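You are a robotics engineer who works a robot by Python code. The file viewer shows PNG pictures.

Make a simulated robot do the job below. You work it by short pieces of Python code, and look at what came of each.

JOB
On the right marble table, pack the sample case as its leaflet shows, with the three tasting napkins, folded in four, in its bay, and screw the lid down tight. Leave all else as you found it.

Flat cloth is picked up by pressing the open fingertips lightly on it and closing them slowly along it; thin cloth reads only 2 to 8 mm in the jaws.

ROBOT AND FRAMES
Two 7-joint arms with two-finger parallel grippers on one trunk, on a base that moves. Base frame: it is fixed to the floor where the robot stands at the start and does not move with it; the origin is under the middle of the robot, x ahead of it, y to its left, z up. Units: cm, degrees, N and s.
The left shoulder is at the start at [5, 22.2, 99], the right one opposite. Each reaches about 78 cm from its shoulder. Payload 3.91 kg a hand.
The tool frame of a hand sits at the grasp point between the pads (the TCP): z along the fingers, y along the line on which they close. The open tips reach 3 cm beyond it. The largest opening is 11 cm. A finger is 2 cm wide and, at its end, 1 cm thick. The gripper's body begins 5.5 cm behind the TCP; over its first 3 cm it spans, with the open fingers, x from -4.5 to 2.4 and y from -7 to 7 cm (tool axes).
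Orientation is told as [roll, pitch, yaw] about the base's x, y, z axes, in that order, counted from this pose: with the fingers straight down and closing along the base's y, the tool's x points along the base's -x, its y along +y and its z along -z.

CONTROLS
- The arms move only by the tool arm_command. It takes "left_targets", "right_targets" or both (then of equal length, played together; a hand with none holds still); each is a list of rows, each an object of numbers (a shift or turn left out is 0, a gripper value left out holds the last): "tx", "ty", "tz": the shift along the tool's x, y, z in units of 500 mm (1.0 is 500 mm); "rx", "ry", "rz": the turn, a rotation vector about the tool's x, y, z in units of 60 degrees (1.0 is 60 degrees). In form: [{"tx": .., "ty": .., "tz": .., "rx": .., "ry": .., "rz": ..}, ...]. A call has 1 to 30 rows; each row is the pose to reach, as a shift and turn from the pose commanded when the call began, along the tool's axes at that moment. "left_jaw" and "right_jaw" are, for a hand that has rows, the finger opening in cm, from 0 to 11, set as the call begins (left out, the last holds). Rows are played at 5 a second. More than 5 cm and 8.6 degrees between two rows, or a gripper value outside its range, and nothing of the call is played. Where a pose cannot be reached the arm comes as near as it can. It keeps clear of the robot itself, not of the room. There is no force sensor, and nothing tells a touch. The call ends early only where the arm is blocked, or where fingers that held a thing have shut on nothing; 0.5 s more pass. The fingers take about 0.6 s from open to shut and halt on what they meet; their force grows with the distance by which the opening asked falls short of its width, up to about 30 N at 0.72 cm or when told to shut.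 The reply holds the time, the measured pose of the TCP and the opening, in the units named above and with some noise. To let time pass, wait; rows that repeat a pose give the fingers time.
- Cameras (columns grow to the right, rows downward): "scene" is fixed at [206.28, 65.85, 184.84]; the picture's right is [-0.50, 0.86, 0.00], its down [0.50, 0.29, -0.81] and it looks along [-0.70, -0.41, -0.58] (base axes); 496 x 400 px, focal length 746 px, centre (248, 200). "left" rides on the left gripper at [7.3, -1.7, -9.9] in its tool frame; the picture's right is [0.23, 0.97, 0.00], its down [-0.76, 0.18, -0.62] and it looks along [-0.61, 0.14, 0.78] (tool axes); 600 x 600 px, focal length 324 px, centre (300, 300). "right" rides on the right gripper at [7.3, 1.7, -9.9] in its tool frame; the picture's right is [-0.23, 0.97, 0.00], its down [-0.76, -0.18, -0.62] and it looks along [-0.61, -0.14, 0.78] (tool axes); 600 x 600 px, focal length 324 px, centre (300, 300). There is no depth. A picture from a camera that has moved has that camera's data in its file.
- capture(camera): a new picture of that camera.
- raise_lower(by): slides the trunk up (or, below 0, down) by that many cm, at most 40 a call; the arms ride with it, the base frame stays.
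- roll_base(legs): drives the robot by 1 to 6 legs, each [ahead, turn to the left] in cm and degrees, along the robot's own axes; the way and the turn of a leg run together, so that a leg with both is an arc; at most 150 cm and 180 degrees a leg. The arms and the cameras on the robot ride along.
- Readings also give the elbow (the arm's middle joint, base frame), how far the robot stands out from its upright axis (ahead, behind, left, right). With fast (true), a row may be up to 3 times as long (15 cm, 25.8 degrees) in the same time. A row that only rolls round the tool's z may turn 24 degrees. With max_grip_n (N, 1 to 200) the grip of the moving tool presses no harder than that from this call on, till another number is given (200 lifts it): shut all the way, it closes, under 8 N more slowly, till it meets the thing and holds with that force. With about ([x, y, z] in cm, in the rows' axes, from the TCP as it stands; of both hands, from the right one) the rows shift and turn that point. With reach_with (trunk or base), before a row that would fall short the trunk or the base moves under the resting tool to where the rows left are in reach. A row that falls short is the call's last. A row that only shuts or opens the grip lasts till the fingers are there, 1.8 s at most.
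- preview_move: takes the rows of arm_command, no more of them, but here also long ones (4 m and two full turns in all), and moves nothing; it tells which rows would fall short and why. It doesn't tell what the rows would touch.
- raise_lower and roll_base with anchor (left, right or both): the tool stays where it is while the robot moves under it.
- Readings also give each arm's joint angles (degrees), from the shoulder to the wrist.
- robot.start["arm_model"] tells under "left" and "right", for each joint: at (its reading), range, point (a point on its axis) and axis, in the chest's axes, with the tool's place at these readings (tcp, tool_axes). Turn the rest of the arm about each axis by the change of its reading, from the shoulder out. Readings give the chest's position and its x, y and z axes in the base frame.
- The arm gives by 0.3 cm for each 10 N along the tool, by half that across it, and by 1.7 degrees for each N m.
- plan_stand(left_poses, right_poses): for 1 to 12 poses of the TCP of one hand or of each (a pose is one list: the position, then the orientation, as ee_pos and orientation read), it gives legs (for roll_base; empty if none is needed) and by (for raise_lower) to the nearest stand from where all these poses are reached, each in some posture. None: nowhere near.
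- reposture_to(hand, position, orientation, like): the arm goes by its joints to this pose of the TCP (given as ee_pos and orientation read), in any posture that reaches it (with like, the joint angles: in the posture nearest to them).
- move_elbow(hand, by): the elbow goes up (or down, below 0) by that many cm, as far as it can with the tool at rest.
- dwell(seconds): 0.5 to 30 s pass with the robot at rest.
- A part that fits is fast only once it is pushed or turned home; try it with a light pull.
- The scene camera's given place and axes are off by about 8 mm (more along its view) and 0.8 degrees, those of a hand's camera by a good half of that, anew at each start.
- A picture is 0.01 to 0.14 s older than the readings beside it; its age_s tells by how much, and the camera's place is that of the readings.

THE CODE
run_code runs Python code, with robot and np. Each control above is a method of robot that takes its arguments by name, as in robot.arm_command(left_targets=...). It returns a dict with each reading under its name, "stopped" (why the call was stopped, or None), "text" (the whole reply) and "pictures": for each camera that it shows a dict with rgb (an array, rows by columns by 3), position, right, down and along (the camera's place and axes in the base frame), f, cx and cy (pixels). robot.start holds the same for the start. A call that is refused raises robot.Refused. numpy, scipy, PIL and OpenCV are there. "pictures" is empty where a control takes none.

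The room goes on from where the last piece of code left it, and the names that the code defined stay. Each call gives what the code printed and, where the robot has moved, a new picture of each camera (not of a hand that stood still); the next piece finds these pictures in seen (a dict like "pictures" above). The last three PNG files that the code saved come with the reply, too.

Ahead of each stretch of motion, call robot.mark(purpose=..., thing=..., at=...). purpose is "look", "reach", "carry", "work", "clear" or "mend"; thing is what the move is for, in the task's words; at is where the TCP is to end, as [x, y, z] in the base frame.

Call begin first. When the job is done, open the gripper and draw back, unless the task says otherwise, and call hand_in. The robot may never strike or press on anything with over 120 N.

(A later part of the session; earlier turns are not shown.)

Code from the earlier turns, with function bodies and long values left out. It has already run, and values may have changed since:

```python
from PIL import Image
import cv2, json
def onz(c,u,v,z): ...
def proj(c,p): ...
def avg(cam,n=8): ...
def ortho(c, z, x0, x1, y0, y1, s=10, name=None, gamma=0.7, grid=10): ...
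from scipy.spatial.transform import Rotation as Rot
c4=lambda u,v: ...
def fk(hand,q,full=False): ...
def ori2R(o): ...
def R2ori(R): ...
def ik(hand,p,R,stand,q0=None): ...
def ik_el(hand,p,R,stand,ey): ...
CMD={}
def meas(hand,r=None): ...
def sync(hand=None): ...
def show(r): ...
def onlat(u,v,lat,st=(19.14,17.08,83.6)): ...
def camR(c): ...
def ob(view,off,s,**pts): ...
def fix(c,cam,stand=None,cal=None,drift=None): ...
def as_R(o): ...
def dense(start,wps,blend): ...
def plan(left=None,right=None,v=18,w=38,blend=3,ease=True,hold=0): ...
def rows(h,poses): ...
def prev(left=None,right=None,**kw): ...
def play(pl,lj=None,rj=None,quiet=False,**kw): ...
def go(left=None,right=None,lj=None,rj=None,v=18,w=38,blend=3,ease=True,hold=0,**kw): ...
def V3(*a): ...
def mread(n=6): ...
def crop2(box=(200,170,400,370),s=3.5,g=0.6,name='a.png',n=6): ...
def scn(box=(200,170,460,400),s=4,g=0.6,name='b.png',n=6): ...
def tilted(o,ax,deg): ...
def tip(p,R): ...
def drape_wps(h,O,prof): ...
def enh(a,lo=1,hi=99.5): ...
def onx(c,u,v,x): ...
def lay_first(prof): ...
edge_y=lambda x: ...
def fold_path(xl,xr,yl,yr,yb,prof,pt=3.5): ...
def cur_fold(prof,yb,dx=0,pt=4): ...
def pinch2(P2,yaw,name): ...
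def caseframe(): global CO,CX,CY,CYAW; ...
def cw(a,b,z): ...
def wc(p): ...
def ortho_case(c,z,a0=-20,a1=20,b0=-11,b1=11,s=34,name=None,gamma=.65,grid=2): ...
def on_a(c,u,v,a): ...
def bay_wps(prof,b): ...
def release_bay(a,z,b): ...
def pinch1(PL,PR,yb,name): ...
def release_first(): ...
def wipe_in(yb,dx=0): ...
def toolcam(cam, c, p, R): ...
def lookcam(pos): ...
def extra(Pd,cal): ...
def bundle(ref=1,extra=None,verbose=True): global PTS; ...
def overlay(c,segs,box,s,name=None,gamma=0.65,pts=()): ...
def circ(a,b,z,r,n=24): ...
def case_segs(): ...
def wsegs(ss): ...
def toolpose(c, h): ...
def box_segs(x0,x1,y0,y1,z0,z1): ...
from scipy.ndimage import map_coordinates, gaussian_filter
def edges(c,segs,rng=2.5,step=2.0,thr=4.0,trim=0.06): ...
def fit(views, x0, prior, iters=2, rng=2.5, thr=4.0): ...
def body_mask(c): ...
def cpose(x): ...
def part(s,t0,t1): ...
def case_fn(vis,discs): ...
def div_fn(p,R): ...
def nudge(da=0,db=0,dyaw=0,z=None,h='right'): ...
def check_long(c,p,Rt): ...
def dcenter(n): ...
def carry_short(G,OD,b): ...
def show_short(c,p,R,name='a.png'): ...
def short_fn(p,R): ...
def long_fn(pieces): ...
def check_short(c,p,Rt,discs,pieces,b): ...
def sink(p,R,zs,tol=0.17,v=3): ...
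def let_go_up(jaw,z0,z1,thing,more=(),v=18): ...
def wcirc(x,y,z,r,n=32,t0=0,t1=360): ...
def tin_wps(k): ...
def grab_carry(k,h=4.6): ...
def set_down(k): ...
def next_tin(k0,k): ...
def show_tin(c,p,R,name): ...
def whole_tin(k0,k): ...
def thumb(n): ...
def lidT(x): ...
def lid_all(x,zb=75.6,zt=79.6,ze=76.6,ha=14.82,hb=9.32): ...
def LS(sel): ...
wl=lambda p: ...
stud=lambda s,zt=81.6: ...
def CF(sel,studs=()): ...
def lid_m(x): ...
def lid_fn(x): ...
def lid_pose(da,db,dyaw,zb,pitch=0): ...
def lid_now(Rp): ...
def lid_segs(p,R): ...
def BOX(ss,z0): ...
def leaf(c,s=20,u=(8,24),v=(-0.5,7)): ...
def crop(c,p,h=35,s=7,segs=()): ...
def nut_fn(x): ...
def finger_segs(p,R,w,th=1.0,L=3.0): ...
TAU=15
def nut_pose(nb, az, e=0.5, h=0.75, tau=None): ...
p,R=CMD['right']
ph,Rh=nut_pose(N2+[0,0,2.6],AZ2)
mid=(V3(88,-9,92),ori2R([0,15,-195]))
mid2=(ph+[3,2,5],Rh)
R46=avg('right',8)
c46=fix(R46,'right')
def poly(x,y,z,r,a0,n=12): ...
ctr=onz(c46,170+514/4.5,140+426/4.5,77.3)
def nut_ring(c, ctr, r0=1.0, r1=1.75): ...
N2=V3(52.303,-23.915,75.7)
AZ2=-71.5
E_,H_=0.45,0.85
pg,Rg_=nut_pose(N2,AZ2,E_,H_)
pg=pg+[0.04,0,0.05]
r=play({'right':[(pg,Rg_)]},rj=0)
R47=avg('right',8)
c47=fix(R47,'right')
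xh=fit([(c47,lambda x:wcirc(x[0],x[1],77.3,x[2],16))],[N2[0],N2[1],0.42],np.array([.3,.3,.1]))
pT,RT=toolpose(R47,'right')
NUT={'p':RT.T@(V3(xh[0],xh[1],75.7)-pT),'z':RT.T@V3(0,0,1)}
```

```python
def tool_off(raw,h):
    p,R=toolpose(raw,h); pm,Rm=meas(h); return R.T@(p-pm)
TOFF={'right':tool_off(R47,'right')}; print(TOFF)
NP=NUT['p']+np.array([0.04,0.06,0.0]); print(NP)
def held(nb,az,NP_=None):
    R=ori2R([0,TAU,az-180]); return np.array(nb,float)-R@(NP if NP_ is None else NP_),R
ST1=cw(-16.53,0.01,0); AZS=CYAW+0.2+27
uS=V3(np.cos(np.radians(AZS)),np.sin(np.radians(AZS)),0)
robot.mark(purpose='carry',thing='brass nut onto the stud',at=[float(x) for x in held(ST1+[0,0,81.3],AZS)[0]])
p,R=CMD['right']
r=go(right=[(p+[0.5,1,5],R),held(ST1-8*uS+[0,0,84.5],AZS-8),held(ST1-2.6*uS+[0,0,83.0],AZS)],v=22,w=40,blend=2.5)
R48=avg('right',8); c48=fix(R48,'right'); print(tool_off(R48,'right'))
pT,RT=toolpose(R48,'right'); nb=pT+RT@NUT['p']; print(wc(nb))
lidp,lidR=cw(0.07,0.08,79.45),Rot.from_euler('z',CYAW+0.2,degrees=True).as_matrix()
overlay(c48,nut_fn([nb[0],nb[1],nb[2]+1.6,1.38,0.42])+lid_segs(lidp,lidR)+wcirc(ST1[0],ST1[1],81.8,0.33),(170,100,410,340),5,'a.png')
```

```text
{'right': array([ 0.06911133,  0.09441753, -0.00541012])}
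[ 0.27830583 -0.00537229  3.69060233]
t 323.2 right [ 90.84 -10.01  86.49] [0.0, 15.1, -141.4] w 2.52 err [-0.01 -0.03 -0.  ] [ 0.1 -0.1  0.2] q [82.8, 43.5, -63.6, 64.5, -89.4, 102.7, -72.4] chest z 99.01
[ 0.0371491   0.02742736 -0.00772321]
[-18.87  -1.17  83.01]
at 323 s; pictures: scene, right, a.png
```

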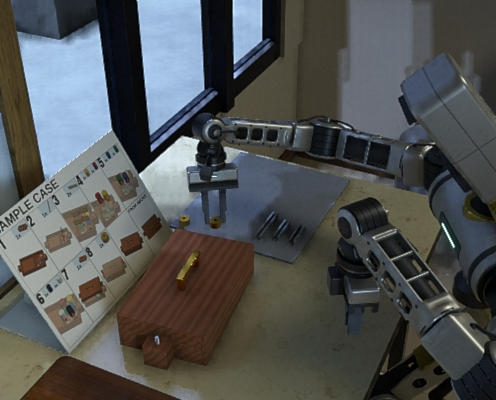

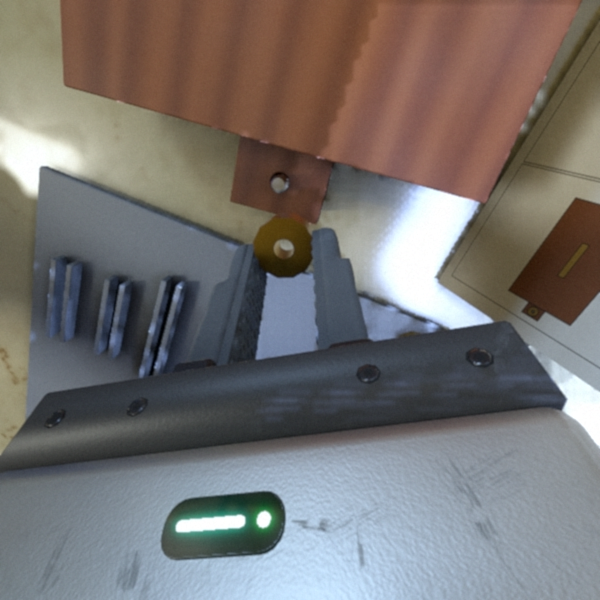

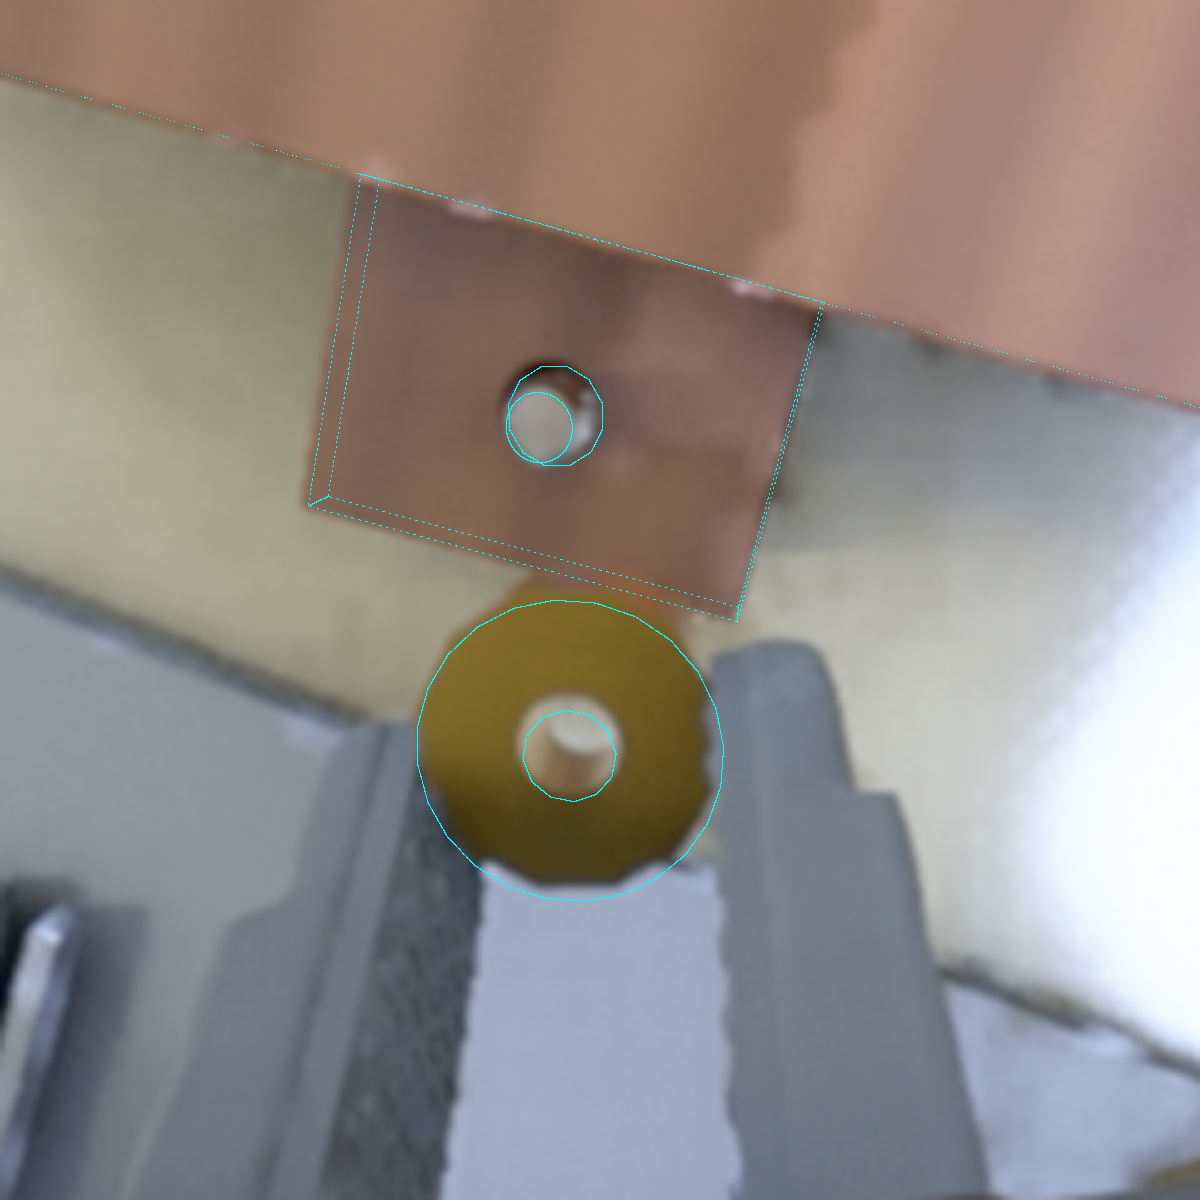

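```python
R49=avg('right',12); c49=fix(R49,'right'); rr=robot.capture(camera='right'); print(rr.get('time'),rr.get('right_grip_width'))
pT,RT=toolpose(R49,'right'); nb=pT+RT@NUT['p']
def side(c,nb,name=None): return ortho(c,nb[2]+1.6,nb[0]-2.2,nb[0]+2.2,nb[1]-2.2,nb[1]+2.2,170,name,0.6,0)
def cr(R_,box=(245,205,325,290),s=9,g=0.6):
    x0,y0,x1,y1=box; a=np.clip(R_['rgb'][y0:y1,x0:x1]/255.,0,1)**g*255
    return np.clip(cv2.resize(a.astype(np.float32),None,fx=s,fy=s,interpolation=cv2.INTER_CUBIC),0,255).astype(np.uint8)
b=overlay(c49,wcirc(nb[0],nb[1],nb[2]+1.6,0.43)+[s+((255,0,0),) for s in wcirc(nb[0],nb[1],nb[2],0.43)+wcirc(nb[0],nb[1],nb[2],1.38)]+wcirc(nb[0],nb[1],nb[2]+1.6,1.38),(245,205,325,290),9,gamma=0.6)
Image.fromarray(np.hstack([cr(R47),b])).save('a.png')
xh=fit([(c49,lambda x:wcirc(x[0],x[1],nb[2]+1.6,x[2],16))],[nb[0]+.08,nb[1]+.06,0.43],np.array([.3,.3,.1])); print(RT.T@(V3(xh[0],xh[1],nb[2])-nb))
print(nut_ring(c49,V3(xh[0],xh[1],nb[2]+1.6)))
```

```text
None None
n 16 median |e| px 0.09 x [91.852 -9.174  0.447]
[0.08490765 0.01725031 0.02286288]
(np.float64(1.3553333333333337), {1: (np.float64(0.06093991513699685), np.float64(30.1642880711537)), 2: (np.float64(0.05432822006348263), np.float64(9.509874008599931)), 6: (np.float64(0.01699672932613412), np.float64(-4.622496092030438)), 8: (np.float64(0.022951725400554672), np.float64(0.9824349252318523)), 10: (np.float64(0.01440435523287525), np.float64(2.0152953262548987)), 12: (np.float64(0.012179988073868475), np.float64(7.77014962912427)), 16: (np.float64(0.006037184561087176), np.float64(7.990515885929329))})
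at 323 s; pictures: a.png
```

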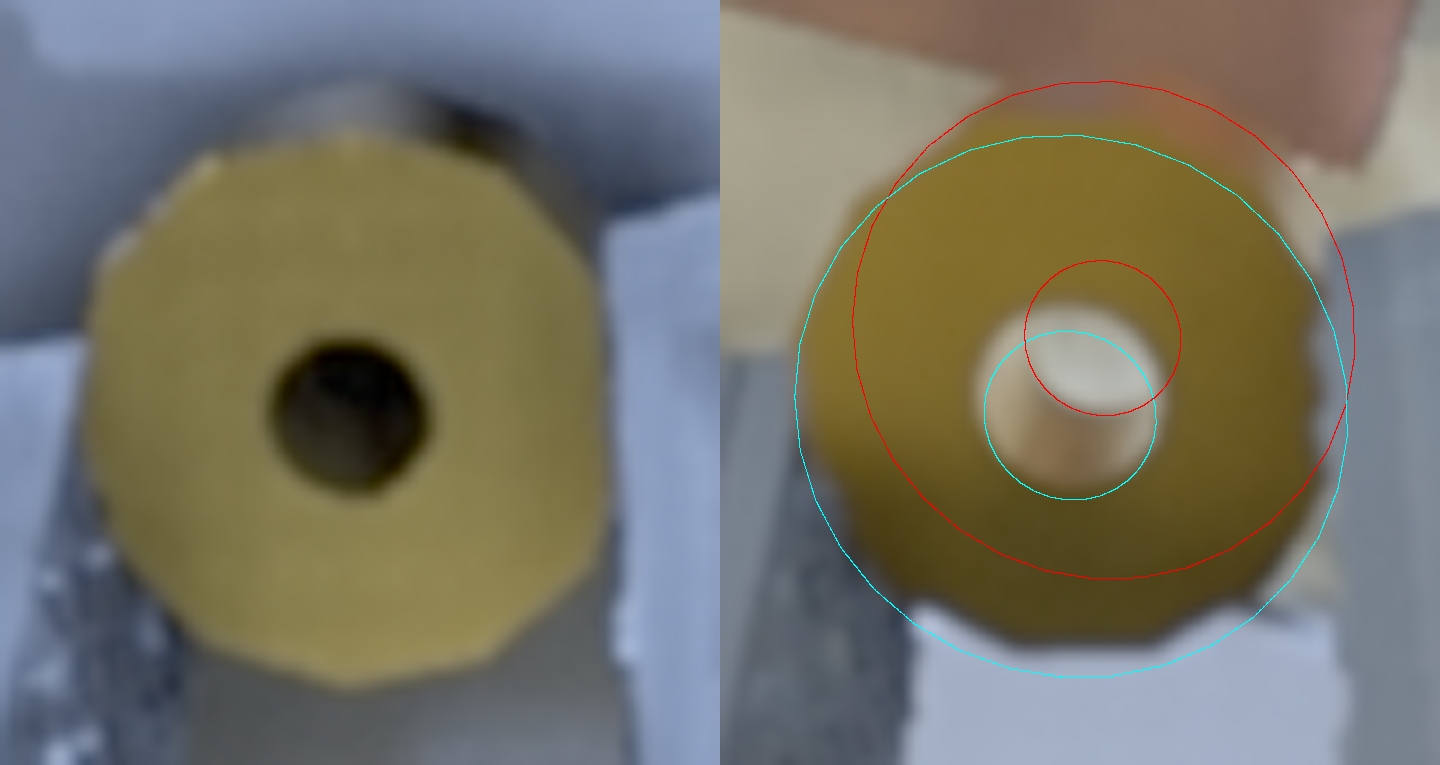

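```python
xs_=fit([(c49,lambda x:wcirc(x[0],x[1],81.8,x[2],16))],[ST1[0],ST1[1],0.33],np.array([.3,.3,.1])); print(wc(V3(xs_[0],xs_[1],81.8)))
ST1=V3(xs_[0],xs_[1],0)
def held(nb,az,tau=17.5):
    R=ori2R([0,tau,az-180]); return np.array(nb,float)-R@NP,R
r=go(right=[held(ST1-0.4*uS+[0,0,82.7],AZS),held(ST1+[0,0,82.2],AZS)],v=6,blend=0.3)
R50=avg('right',10); c50=fix(R50,'right')
def look_nut(Rp,hand='right',N=None,name='a.png',st=None,box=(235,195,335,295)):
    c=fix(Rp,hand); pT,RT=toolpose(Rp,hand); nb=pT+RT@(N or NUT)['p']; st=ST1 if st is None else st
    print('nut underside - stud',(nb-st).round(2))
    return overlay(c,wcirc(nb[0],nb[1],nb[2]+1.6,0.43)+[s+((255,0,0),) for s in wcirc(nb[0],nb[1],nb[2],0.43)]+[s+((0,255,0),) for s in wcirc(st[0],st[1],81.8,0.33)]+wcirc(nb[0],nb[1],nb[2]+1.6,1.38),box,9,name,gamma=0.6)
look_nut(R50);
```

```text
n 14 median |e| px 0.17 x [93.871 -7.599  0.322]
[-16.5   0.   81.8]
t 324.5 right [92.73 -8.46 85.61] [0.3, 17.6, -141.4] w 2.52 err [-0.07 -0.   -0.03] [-0.2 -0.3  0.1] q [80.6, 43.0, -62.8, 67.4, -87.8, 100.3, -69.3] chest z 99.01
nut underside - stud [-7.000e-02  0.000e+00  8.219e+01]
at 325 s; pictures: scene, right, a.png
```

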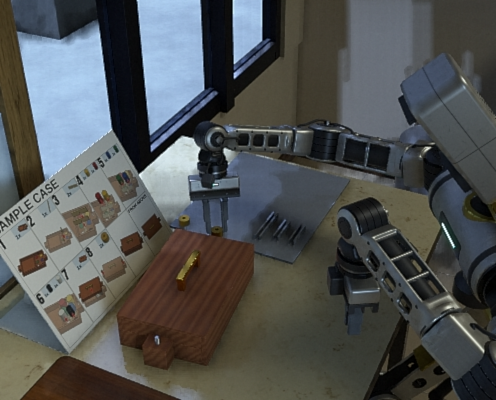

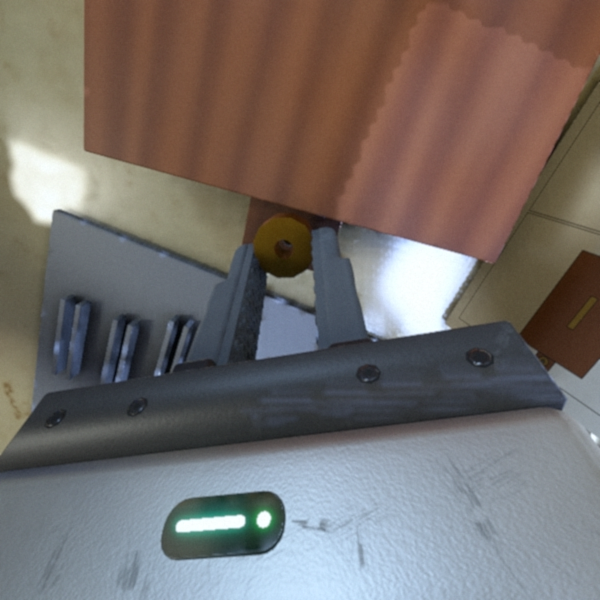

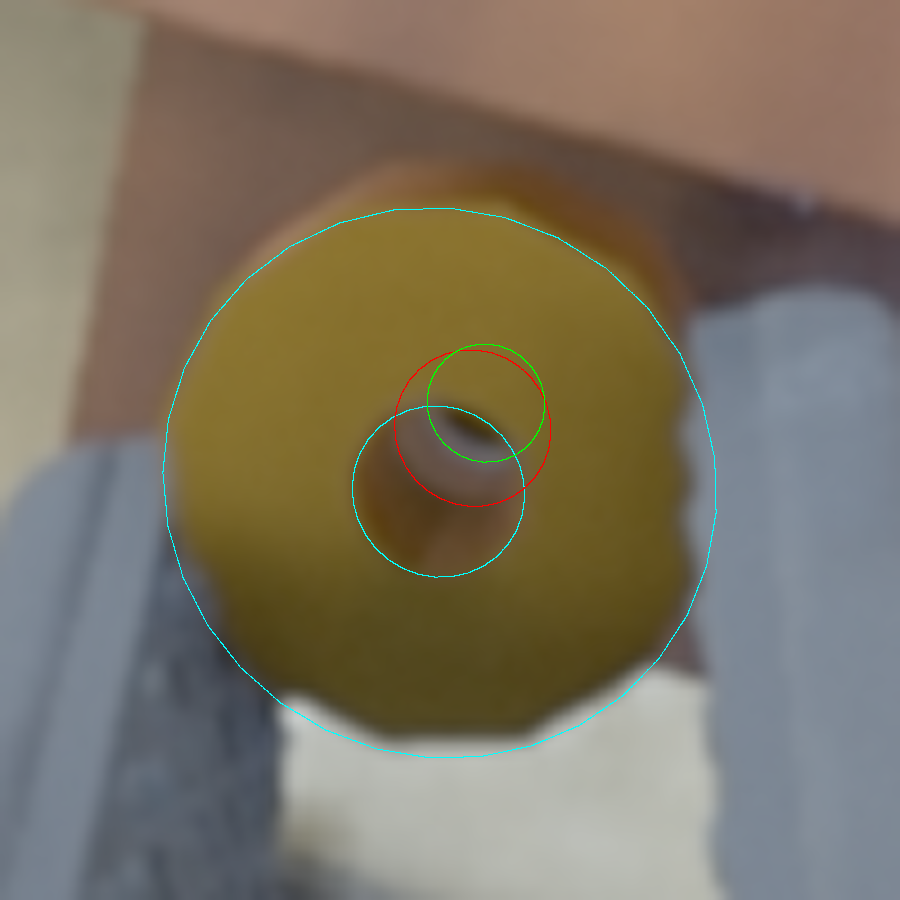

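```python
CORR=V3(0.07,0.0,0)+0.02*uS
r=play({'right':[held(ST1+CORR+[0,0,z],AZS) for z in (82.1,81.85,81.6,81.35)]})
R51=avg('right',10); look_nut(R51);
```

```text
t 325.7 right [92.86 -8.39 85.05] [0.4, 17.7, -141.3] w 2.52 err [-0.02  0.06  0.26] [-0.2 -0.4  0.1] q [79.9, 43.0, -62.8, 67.7, -87.9, 99.5, -69.4] chest z 99.02
nut underside - stud [6.000e-02 7.000e-02 8.164e+01]
at 326 s; pictures: scene, right, a.png
```

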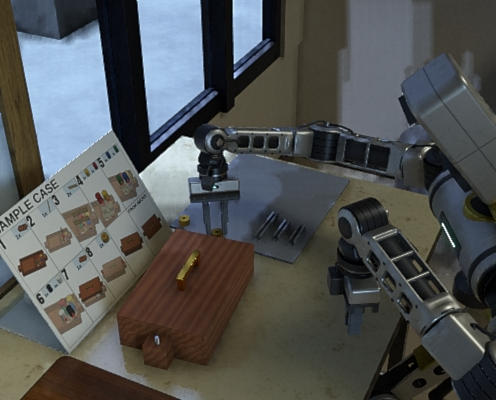

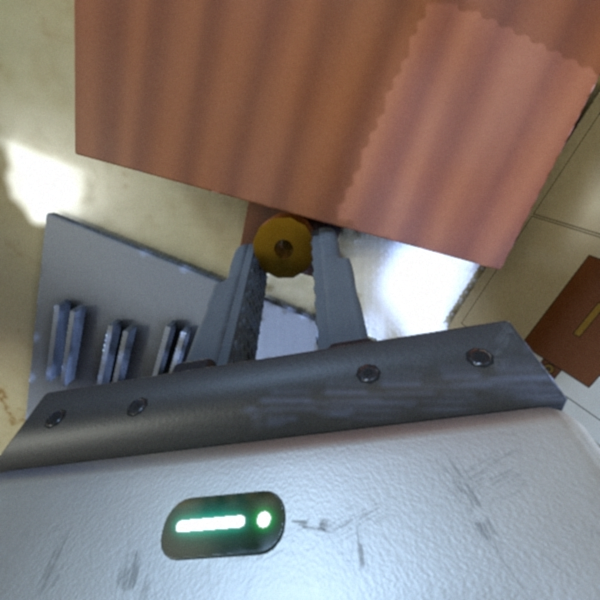

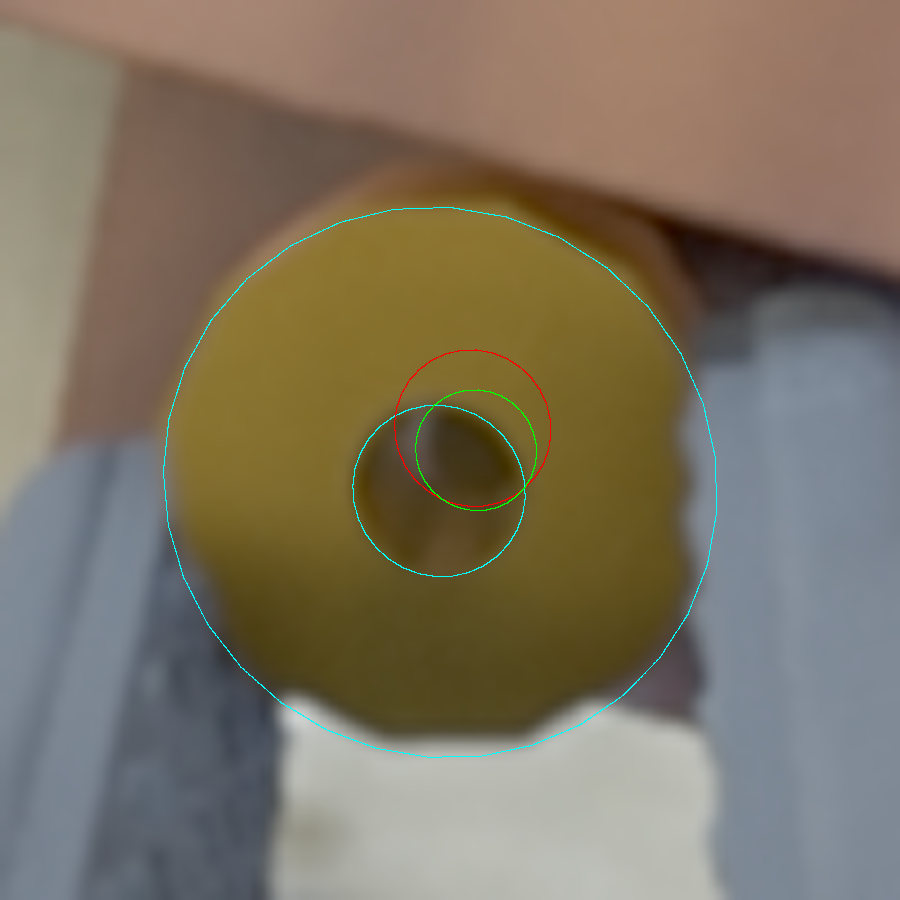

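```python
yT=V3(np.cos(np.radians(AZS-90)),np.sin(np.radians(AZS-90)),0)
AX=ST1+V3(0.05,0.0,0)+0.04*yT
robot.mark(purpose='work',thing='brass nut, screwing it on',at=[float(x) for x in held(AX+[0,0,81.35],AZS-60)[0]])
r=play({'right':[held(AX+[0,0,81.35],AZS-a) for a in (4,12,20,28,36,44,52,57.5,60)]})
R52=avg('right',10); look_nut(R52);
```

```text
t 328.0 right [92.63 -7.07 84.8 ] [0.0, 17.2, 158.1] w 2.52 err [-0.03  0.06  0.01] [ 0.1  0.3 -0.3] q [76.2, 51.4, -62.6, 90.2, -99.5, 89.1, 2.0] chest z 99.01
nut underside - stud [2.000e-02 0.000e+00 8.137e+01]
at 328 s; pictures: scene, right, a.png
```

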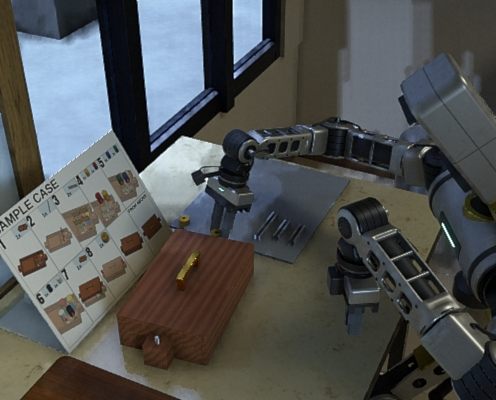

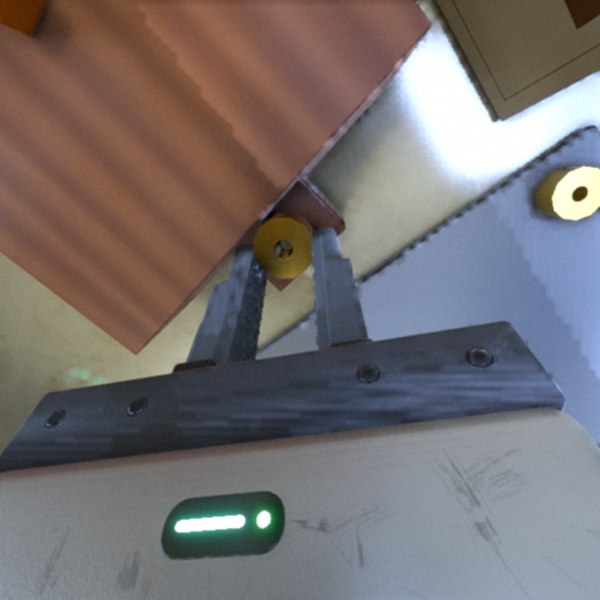

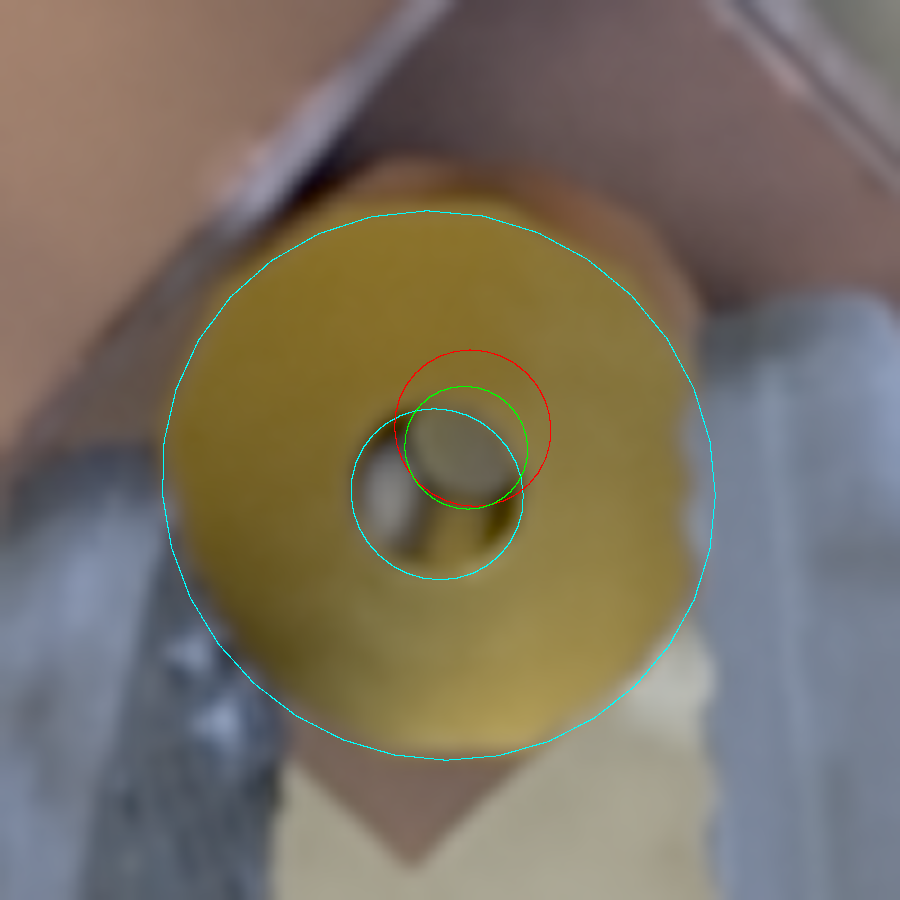

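```python
AX=ST1+V3(0.03,-0.03,0)
for zs in ((81.2,81.05),(80.9,80.75),(80.6,80.45),(80.3,80.15)):
    r=play({'right':[held(AX+[0,0,z],AZS-60) for z in zs]})
    if r['right_ee_pos'][2]-CMD['right'][0][2]>0.13: break
R53=avg('right',10); look_nut(R53);
```

```text
t 328.9 right [92.61 -7.11 84.51] [-0.1, 17.3, 158.3] w 2.52 err [-0.01  0.02  0.02] [ 0.2  0.2 -0.1] q [75.8, 51.4, -62.7, 90.2, -99.5, 88.7, 1.7] chest z 99.01
t 329.6 right [92.61 -7.09 84.21] [-0.1, 17.4, 158.3] w 2.52 err [-0.01  0.04  0.02] [ 0.1  0.1 -0.1] q [75.4, 51.6, -62.7, 90.4, -99.7, 88.2, 1.7] chest z 99.01
t 330.3 right [92.59 -7.08 84.13] [-0.1, 17.3, 158.3] w 2.52 err [-0.03  0.05  0.24] [ 0.2  0.2 -0.1] q [75.3, 51.5, -62.8, 90.2, -99.7, 88.2, 1.6] chest z 99.02
nut underside - stud [-2.00e-02  1.00e-02  8.07e+01]
at 330 s; pictures: scene, right, a.png
```

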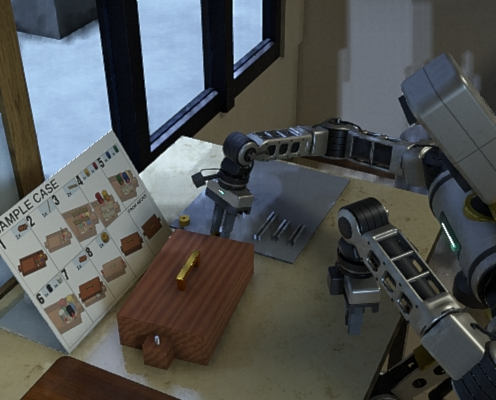

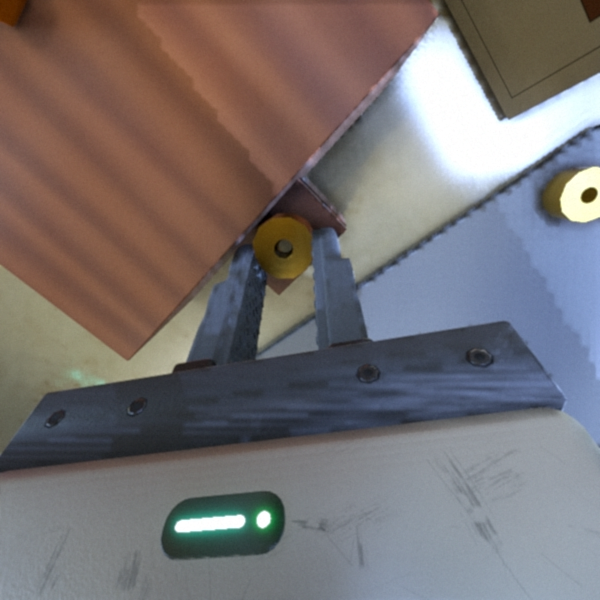

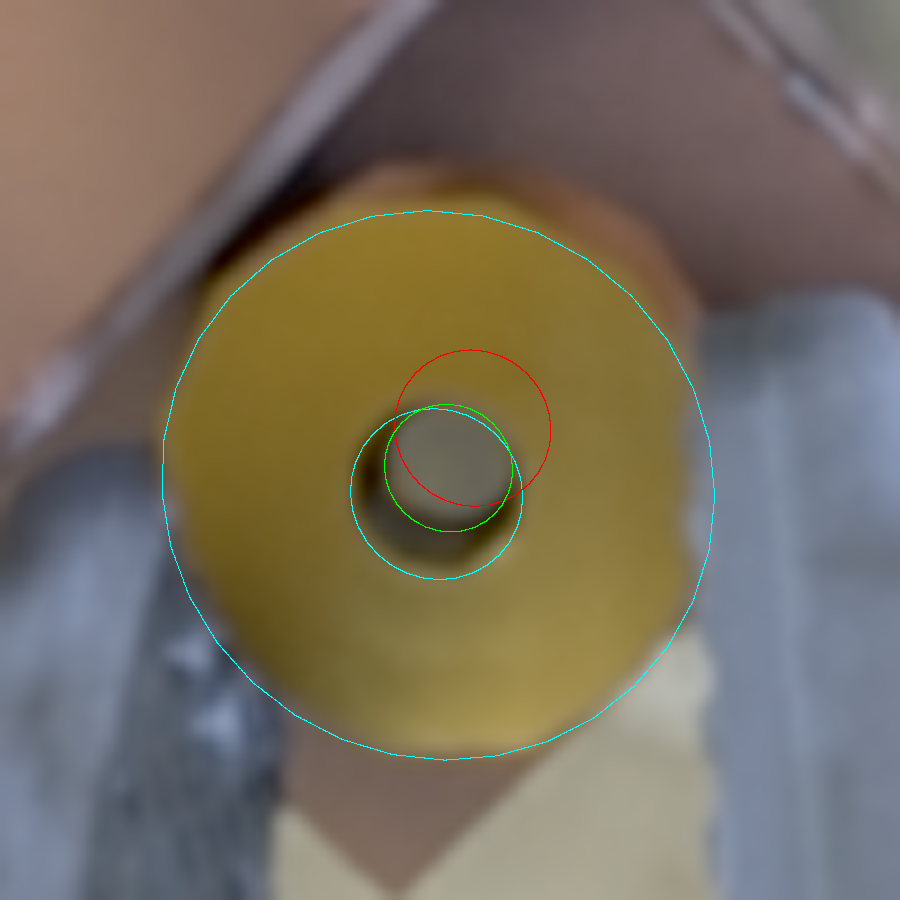

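```python
AZ0=CYAW+0.2
def np_pose(ax,z,th,az0,tau=17.5,NP_=None): 
    R=ori2R([0,tau,az0+th-180]); return V3(ax[0],ax[1],z)-R@(NP if NP_ is None else NP_),R
def arc(ax,z0,z1,t0,t1,az0,NP_=None,tau=17.5):
    n=int(np.ceil(abs(t1-t0)/8.3+0.9)); sp=np.r_[.6,np.ones(n-2),.5]; fr=np.cumsum(sp)/sp.sum()
    return [np_pose(ax,z0+(z1-z0)*min(1,f*2),t0+(t1-t0)*f,az0,tau,NP_) for f in fr]
def nut_z(r,hand,NP_=None):
    p,R=meas(hand,r); return p+R@(NP if NP_ is None else NP_)
def back(hand,ax,z,t0,t1,az0,jaw=3.15,NP_=None,tau=17.5):
    j={hand[0]+'j':jaw}
    return play({hand:[CMD[hand]]+arc(ax,z,z,t0,t1,az0,NP_,tau)},quiet=True,**j)
def stroke(hand,ax,z,t0,t1,az0,press=0.17,NP_=None,tau=17.5):
    r0=play({hand:[CMD[hand]]},quiet=True,**{hand[0]+'j':0}); a=avg(hand,4)
    r=play({hand:arc(ax,z,z-press,t0,t1,az0,NP_,tau)},quiet=True); b=avg(hand,4)
    e=lambda r_:np.degrees(Rot.from_matrix(meas(hand,r_)[1]@CMD[hand][1].T).as_rotvec()).round(2)
    print('t',r['time'],'w',r0[hand+'_grip_width'],r[hand+'_grip_width'],'nut0',(nut_z(r0,hand,NP_)-[ax[0],ax[1],0]).round(2),'nut1',(nut_z(r,hand,NP_)-[ax[0],ax[1],0]).round(2),'rot err',e(r))
    return a,b,r
AX=ST1+V3(0.02,-0.02,0)
robot.mark(purpose='work',thing='brass nut, screwing it tight',at=[float(x) for x in np_pose(AX,80.5,-28,AZ0)[0]])
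play({'right':[np_pose(AX,80.6,-33,AZ0),np_pose(AX,80.7,-28,AZ0)]},rj=2.9,quiet=True)
r=play({'right':arc(AX,80.7,80.7,-28,28,AZ0)},rj=3.15)
Ro=avg('right',4)
a,b,r=stroke('right',AX,80.7,28,-28,AZ0)
Image.fromarray(np.hstack([cr(x,(235,195,335,295),5) for x in (Ro,a,b)])).save('a.png')
```

```text
t 333.3 right [92.82 -8.55 84.11] [0.0, 17.8, -140.3] w 3.23 err [-0.01 -0.05 -0.03] [ 0.2 -0.2  0.3] q [79.1, 42.6, -62.9, 66.6, -88.2, 99.3, -71.4] chest z 99.01
t 335.8 w 2.69 2.69 nut0 [-4.000e-02 -3.000e-02  8.068e+01] nut1 [-4.000e-02  3.000e-02  8.063e+01] rot err [ 0.03  0.1  -0.14]
at 336 s; pictures: scene, right, a.png
```

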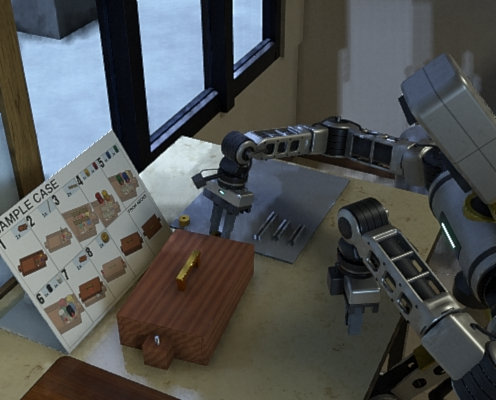

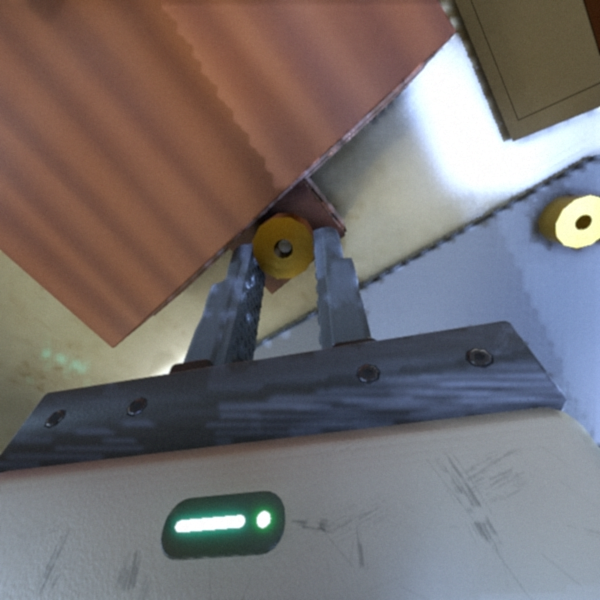

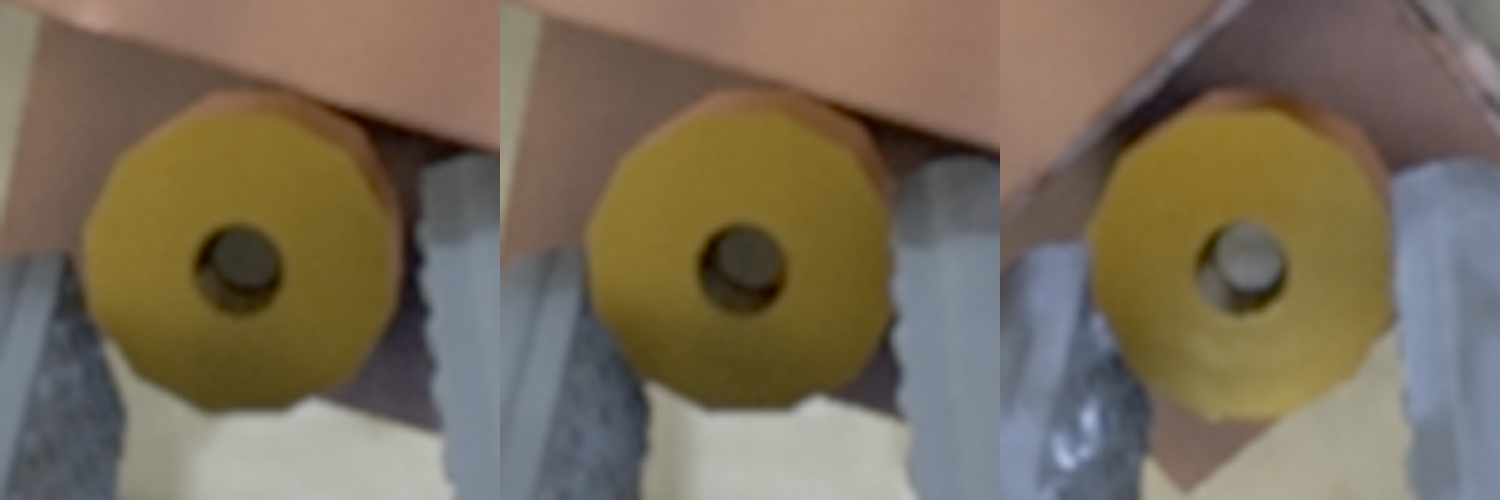

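```python
IM=[]
zn=80.63
for i in range(4):
    back('right',AX,zn,-28,28,AZ0)
    a,b,r=stroke('right',AX,zn,28,-28,AZ0)
    IM.append(np.vstack([cr(x,(235,195,335,295),4) for x in (a,b)]))
    zn=float(np.clip(nut_z(r,'right')[2],80.35,zn))
    ez=np.degrees(Rot.from_matrix(meas('right',r)[1]@CMD['right'][1].T).as_rotvec())[2]
    if ez>0.25 or r['right_grip_width']<2.3: break
Image.fromarray(np.hstack(IM)).save('a.png')
```

```text
t 340.9 w 2.69 2.69 nut0 [-2.000e-02  0.000e+00  8.064e+01] nut1 [-2.00e-02  5.00e-02  8.06e+01] rot err [ 0.15 -0.15 -0.08]
t 346.1 w 2.52 2.52 nut0 [-4.000e-02  0.000e+00  8.058e+01] nut1 [-5.000e-02  6.000e-02  8.054e+01] rot err [ 0.09 -0.03 -0.11]
t 351.0 w 2.62 2.52 nut0 [-0.000e+00  4.000e-02  8.054e+01] nut1 [-2.00e-02  5.00e-02  8.05e+01] rot err [ 0.15 -0.15  0.12]
t 356.1 w 2.65 2.52 nut0 [-2.000e-02 -1.000e-02  8.047e+01] nut1 [-0.17  0.09 80.43] rot err [ 0.12  0.07 -0.11]
at 356 s; pictures: scene, a.png
```

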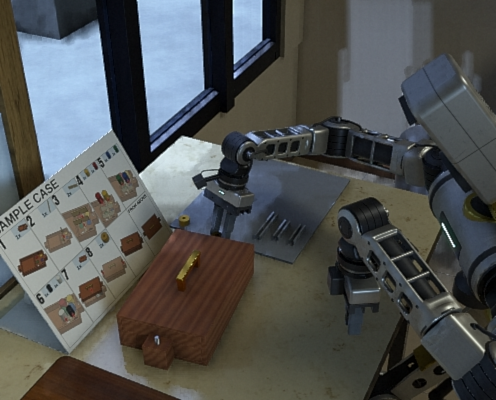

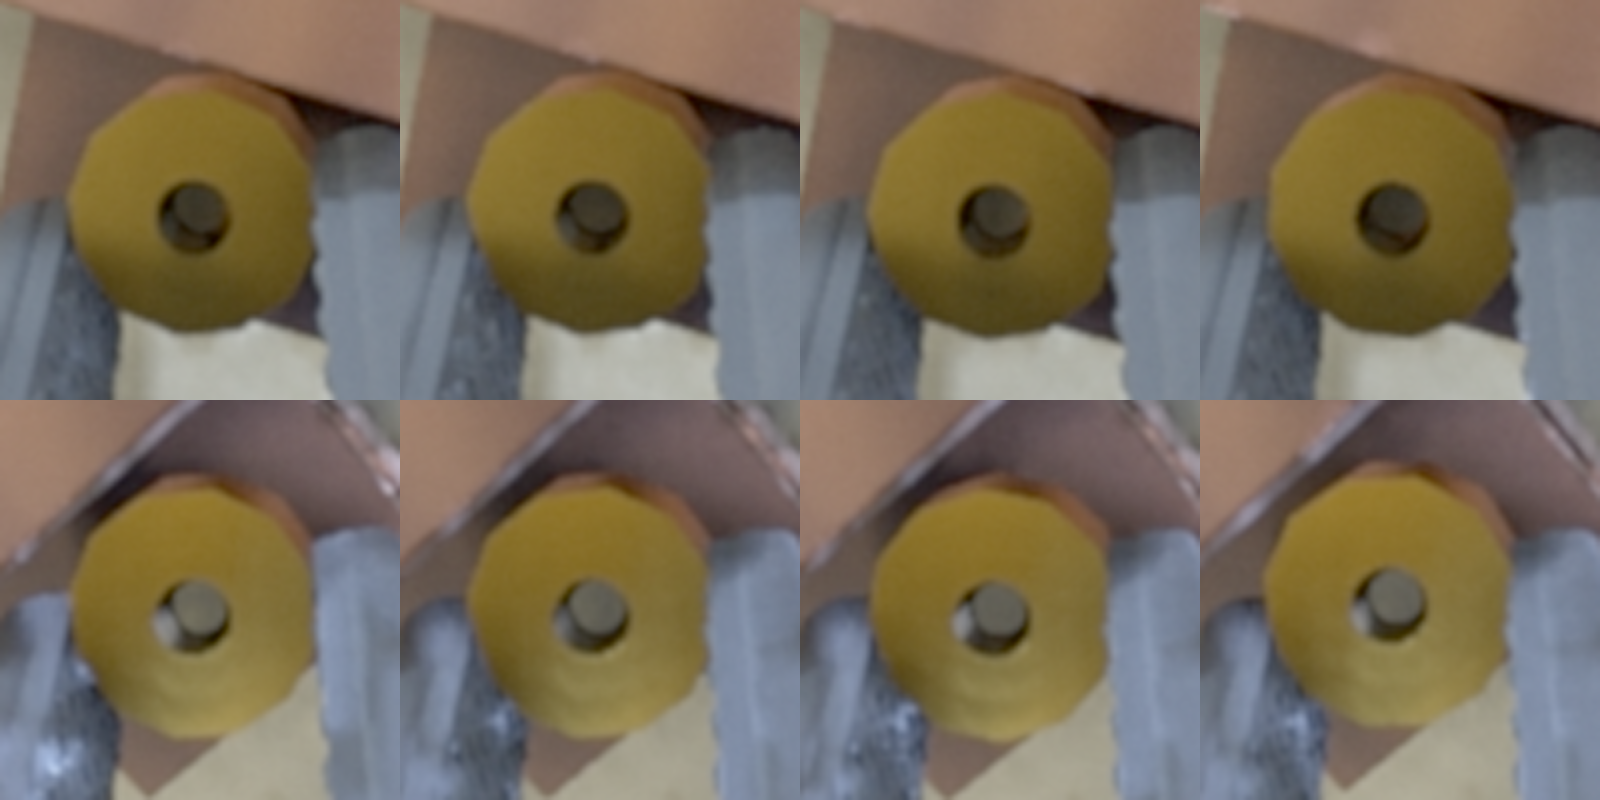

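```python
def np_for(e,h,tau=17.5):
    c,s=np.cos(np.radians(tau)),np.sin(np.radians(tau)); return V3(1-(e*c+h*s),0,3-(e*s-h*c))
NP2=np_for(0.62,0.87); print(NP2)
def bore(Rp,hand,ax,zn):
    # centre of the bore's upper rim and of the stud's top, in pixels
    c=fix(Rp,hand); g=c['rgb']
    x1=fit([(c,lambda x:wcirc(x[0],x[1],zn+1.6,x[2],16))],[ax[0],ax[1],0.43],np.array([.3,.3,.05]),rng=3.5)
    return x1
LOG=[]
back('right',AX,80.45,-28,24,AZ0,NP_=NP2)
a,b,r=stroke('right',AX,80.45,24,-24,AZ0,press=0.15,NP_=NP2); LOG.append((a,b,r))
Image.fromarray(np.hstack([cr(x,(235,195,335,295),7) for x in (a,b)])).save('a.png')
for x in (a,b): print(nut_ring(fix(x,'right'),V3(*bore(x,'right',AX,80.4)[:2],82.0))[1][12])
```

```text
[0.14708144 0.         3.64329615]
t 360.7 w 2.65 2.52 nut0 [4.000e-02 1.000e-02 8.048e+01] nut1 [-1.200e-01  5.000e-02  8.045e+01] rot err [ 0.07 -0.12  0.09]
n 16 median |e| px 0.05 x [93.812 -7.625  0.445]
(np.float64(0.019955231926447454), np.float64(-11.773555273889245))
n 16 median |e| px 0.07 x [93.857 -7.574  0.443]
(np.float64(0.01338350672945153), np.float64(3.2861128684678484))
at 361 s; pictures: scene, right, a.png
```

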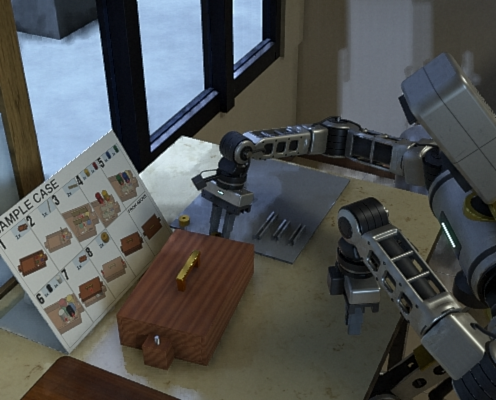

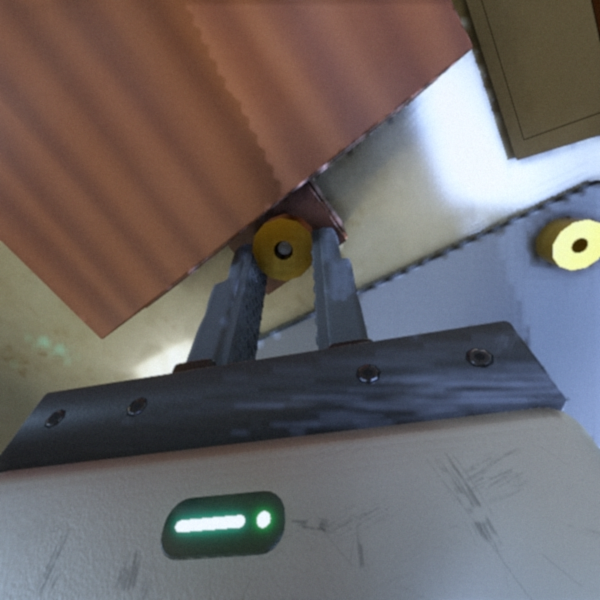

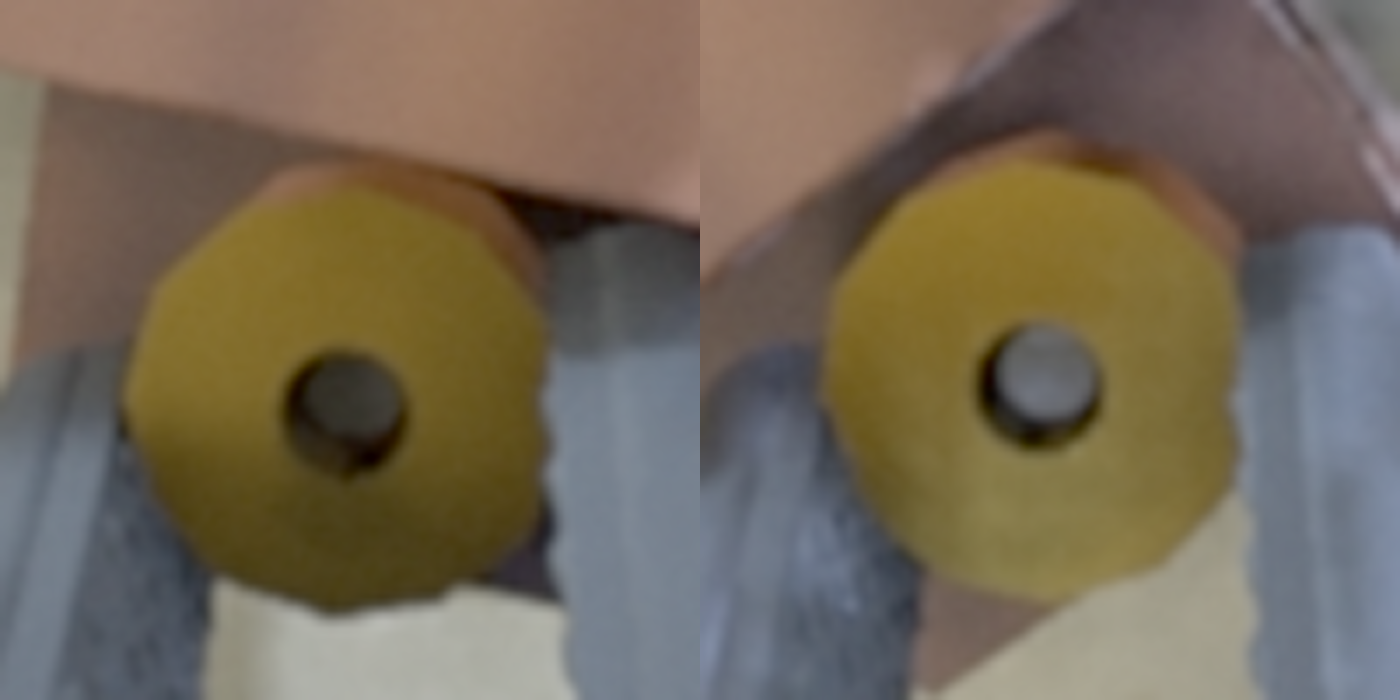

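```python
import io,contextlib
def nut_angle(Rp,hand,ax,ztop):
    with contextlib.redirect_stdout(io.StringIO()): x=bore(Rp,hand,ax,ztop-1.6)
    c=fix(Rp,hand); ctr=V3(x[0],x[1],ztop)
    th=np.radians(np.arange(0,360,1.)); rr=np.arange(1.2,1.6,0.005)
    P_=ctr+np.stack([np.cos(th)[:,None]*rr,np.sin(th)[:,None]*rr,0*th[:,None]*rr],-1)
    uv=proj(c,P_).astype(np.float32); im=cv2.remap(c['rgb'].astype(np.float32),uv[...,0]-.5,uv[...,1]-.5,cv2.INTER_CUBIC)
    y=(im[...,1]-im[...,2])/(im[...,1]+im[...,2]+10); g=-np.gradient(gaussian_filter(y,(1,5),mode=('wrap','nearest')),axis=1); R_=rr[g.argmax(1)]
    R_=R_-gaussian_filter(R_,9,mode='wrap'); z=np.mean(np.clip(R_,-.03,.03)*np.exp(-12j*th))
    return round(float(-np.degrees(np.angle(z))/12)%30,1),round(float(2*abs(z)),3),(x[:2]-ax[:2]).round(2)
def cycle(hand,ax,z,az0,t_from=-24,t0=24,t1=-24,NP_=None,press=0.15,tau=17.5):
    back(hand,ax,z,t_from,t0,az0,NP_=NP_,tau=tau); o=avg(hand,4)
    a,b,r=stroke(hand,ax,z,t0,t1,az0,press=press,NP_=NP_,tau=tau); LOG.append((o,a,b,r))
    print('   angle open/shut/end',[nut_angle(x,hand,ax,z+1.55) for x in (o,a,b)])
    return o,a,b,r
print([nut_angle(x,'right',AX,82.0) for x in (a,b)])
o,a,b,r=cycle('right',AX,80.45,AZ0,NP_=NP2)
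Image.fromarray(np.hstack([cr(x,(235,195,335,295),5) for x in (o,a,b)])).save('a.png')
```

```text
[(17.6, 0.008, array([-0.08, -0.01])), (7.3, 0.011, array([-0.03,  0.05]))]
t 365.2 w 2.52 2.52 nut0 [-1.00e-02 -1.00e-02  8.05e+01] nut1 [-1.000e-02  3.000e-02  8.046e+01] rot err [ 0.19 -0.04 -0.18]
   angle open/shut/end [(10.3, 0.01, array([-0.08,  0.02])), (12.1, 0.008, array([-0.08,  0.01])), (23.6, 0.009, array([-0.05,  0.03]))]
at 365 s; pictures: scene, a.png
```

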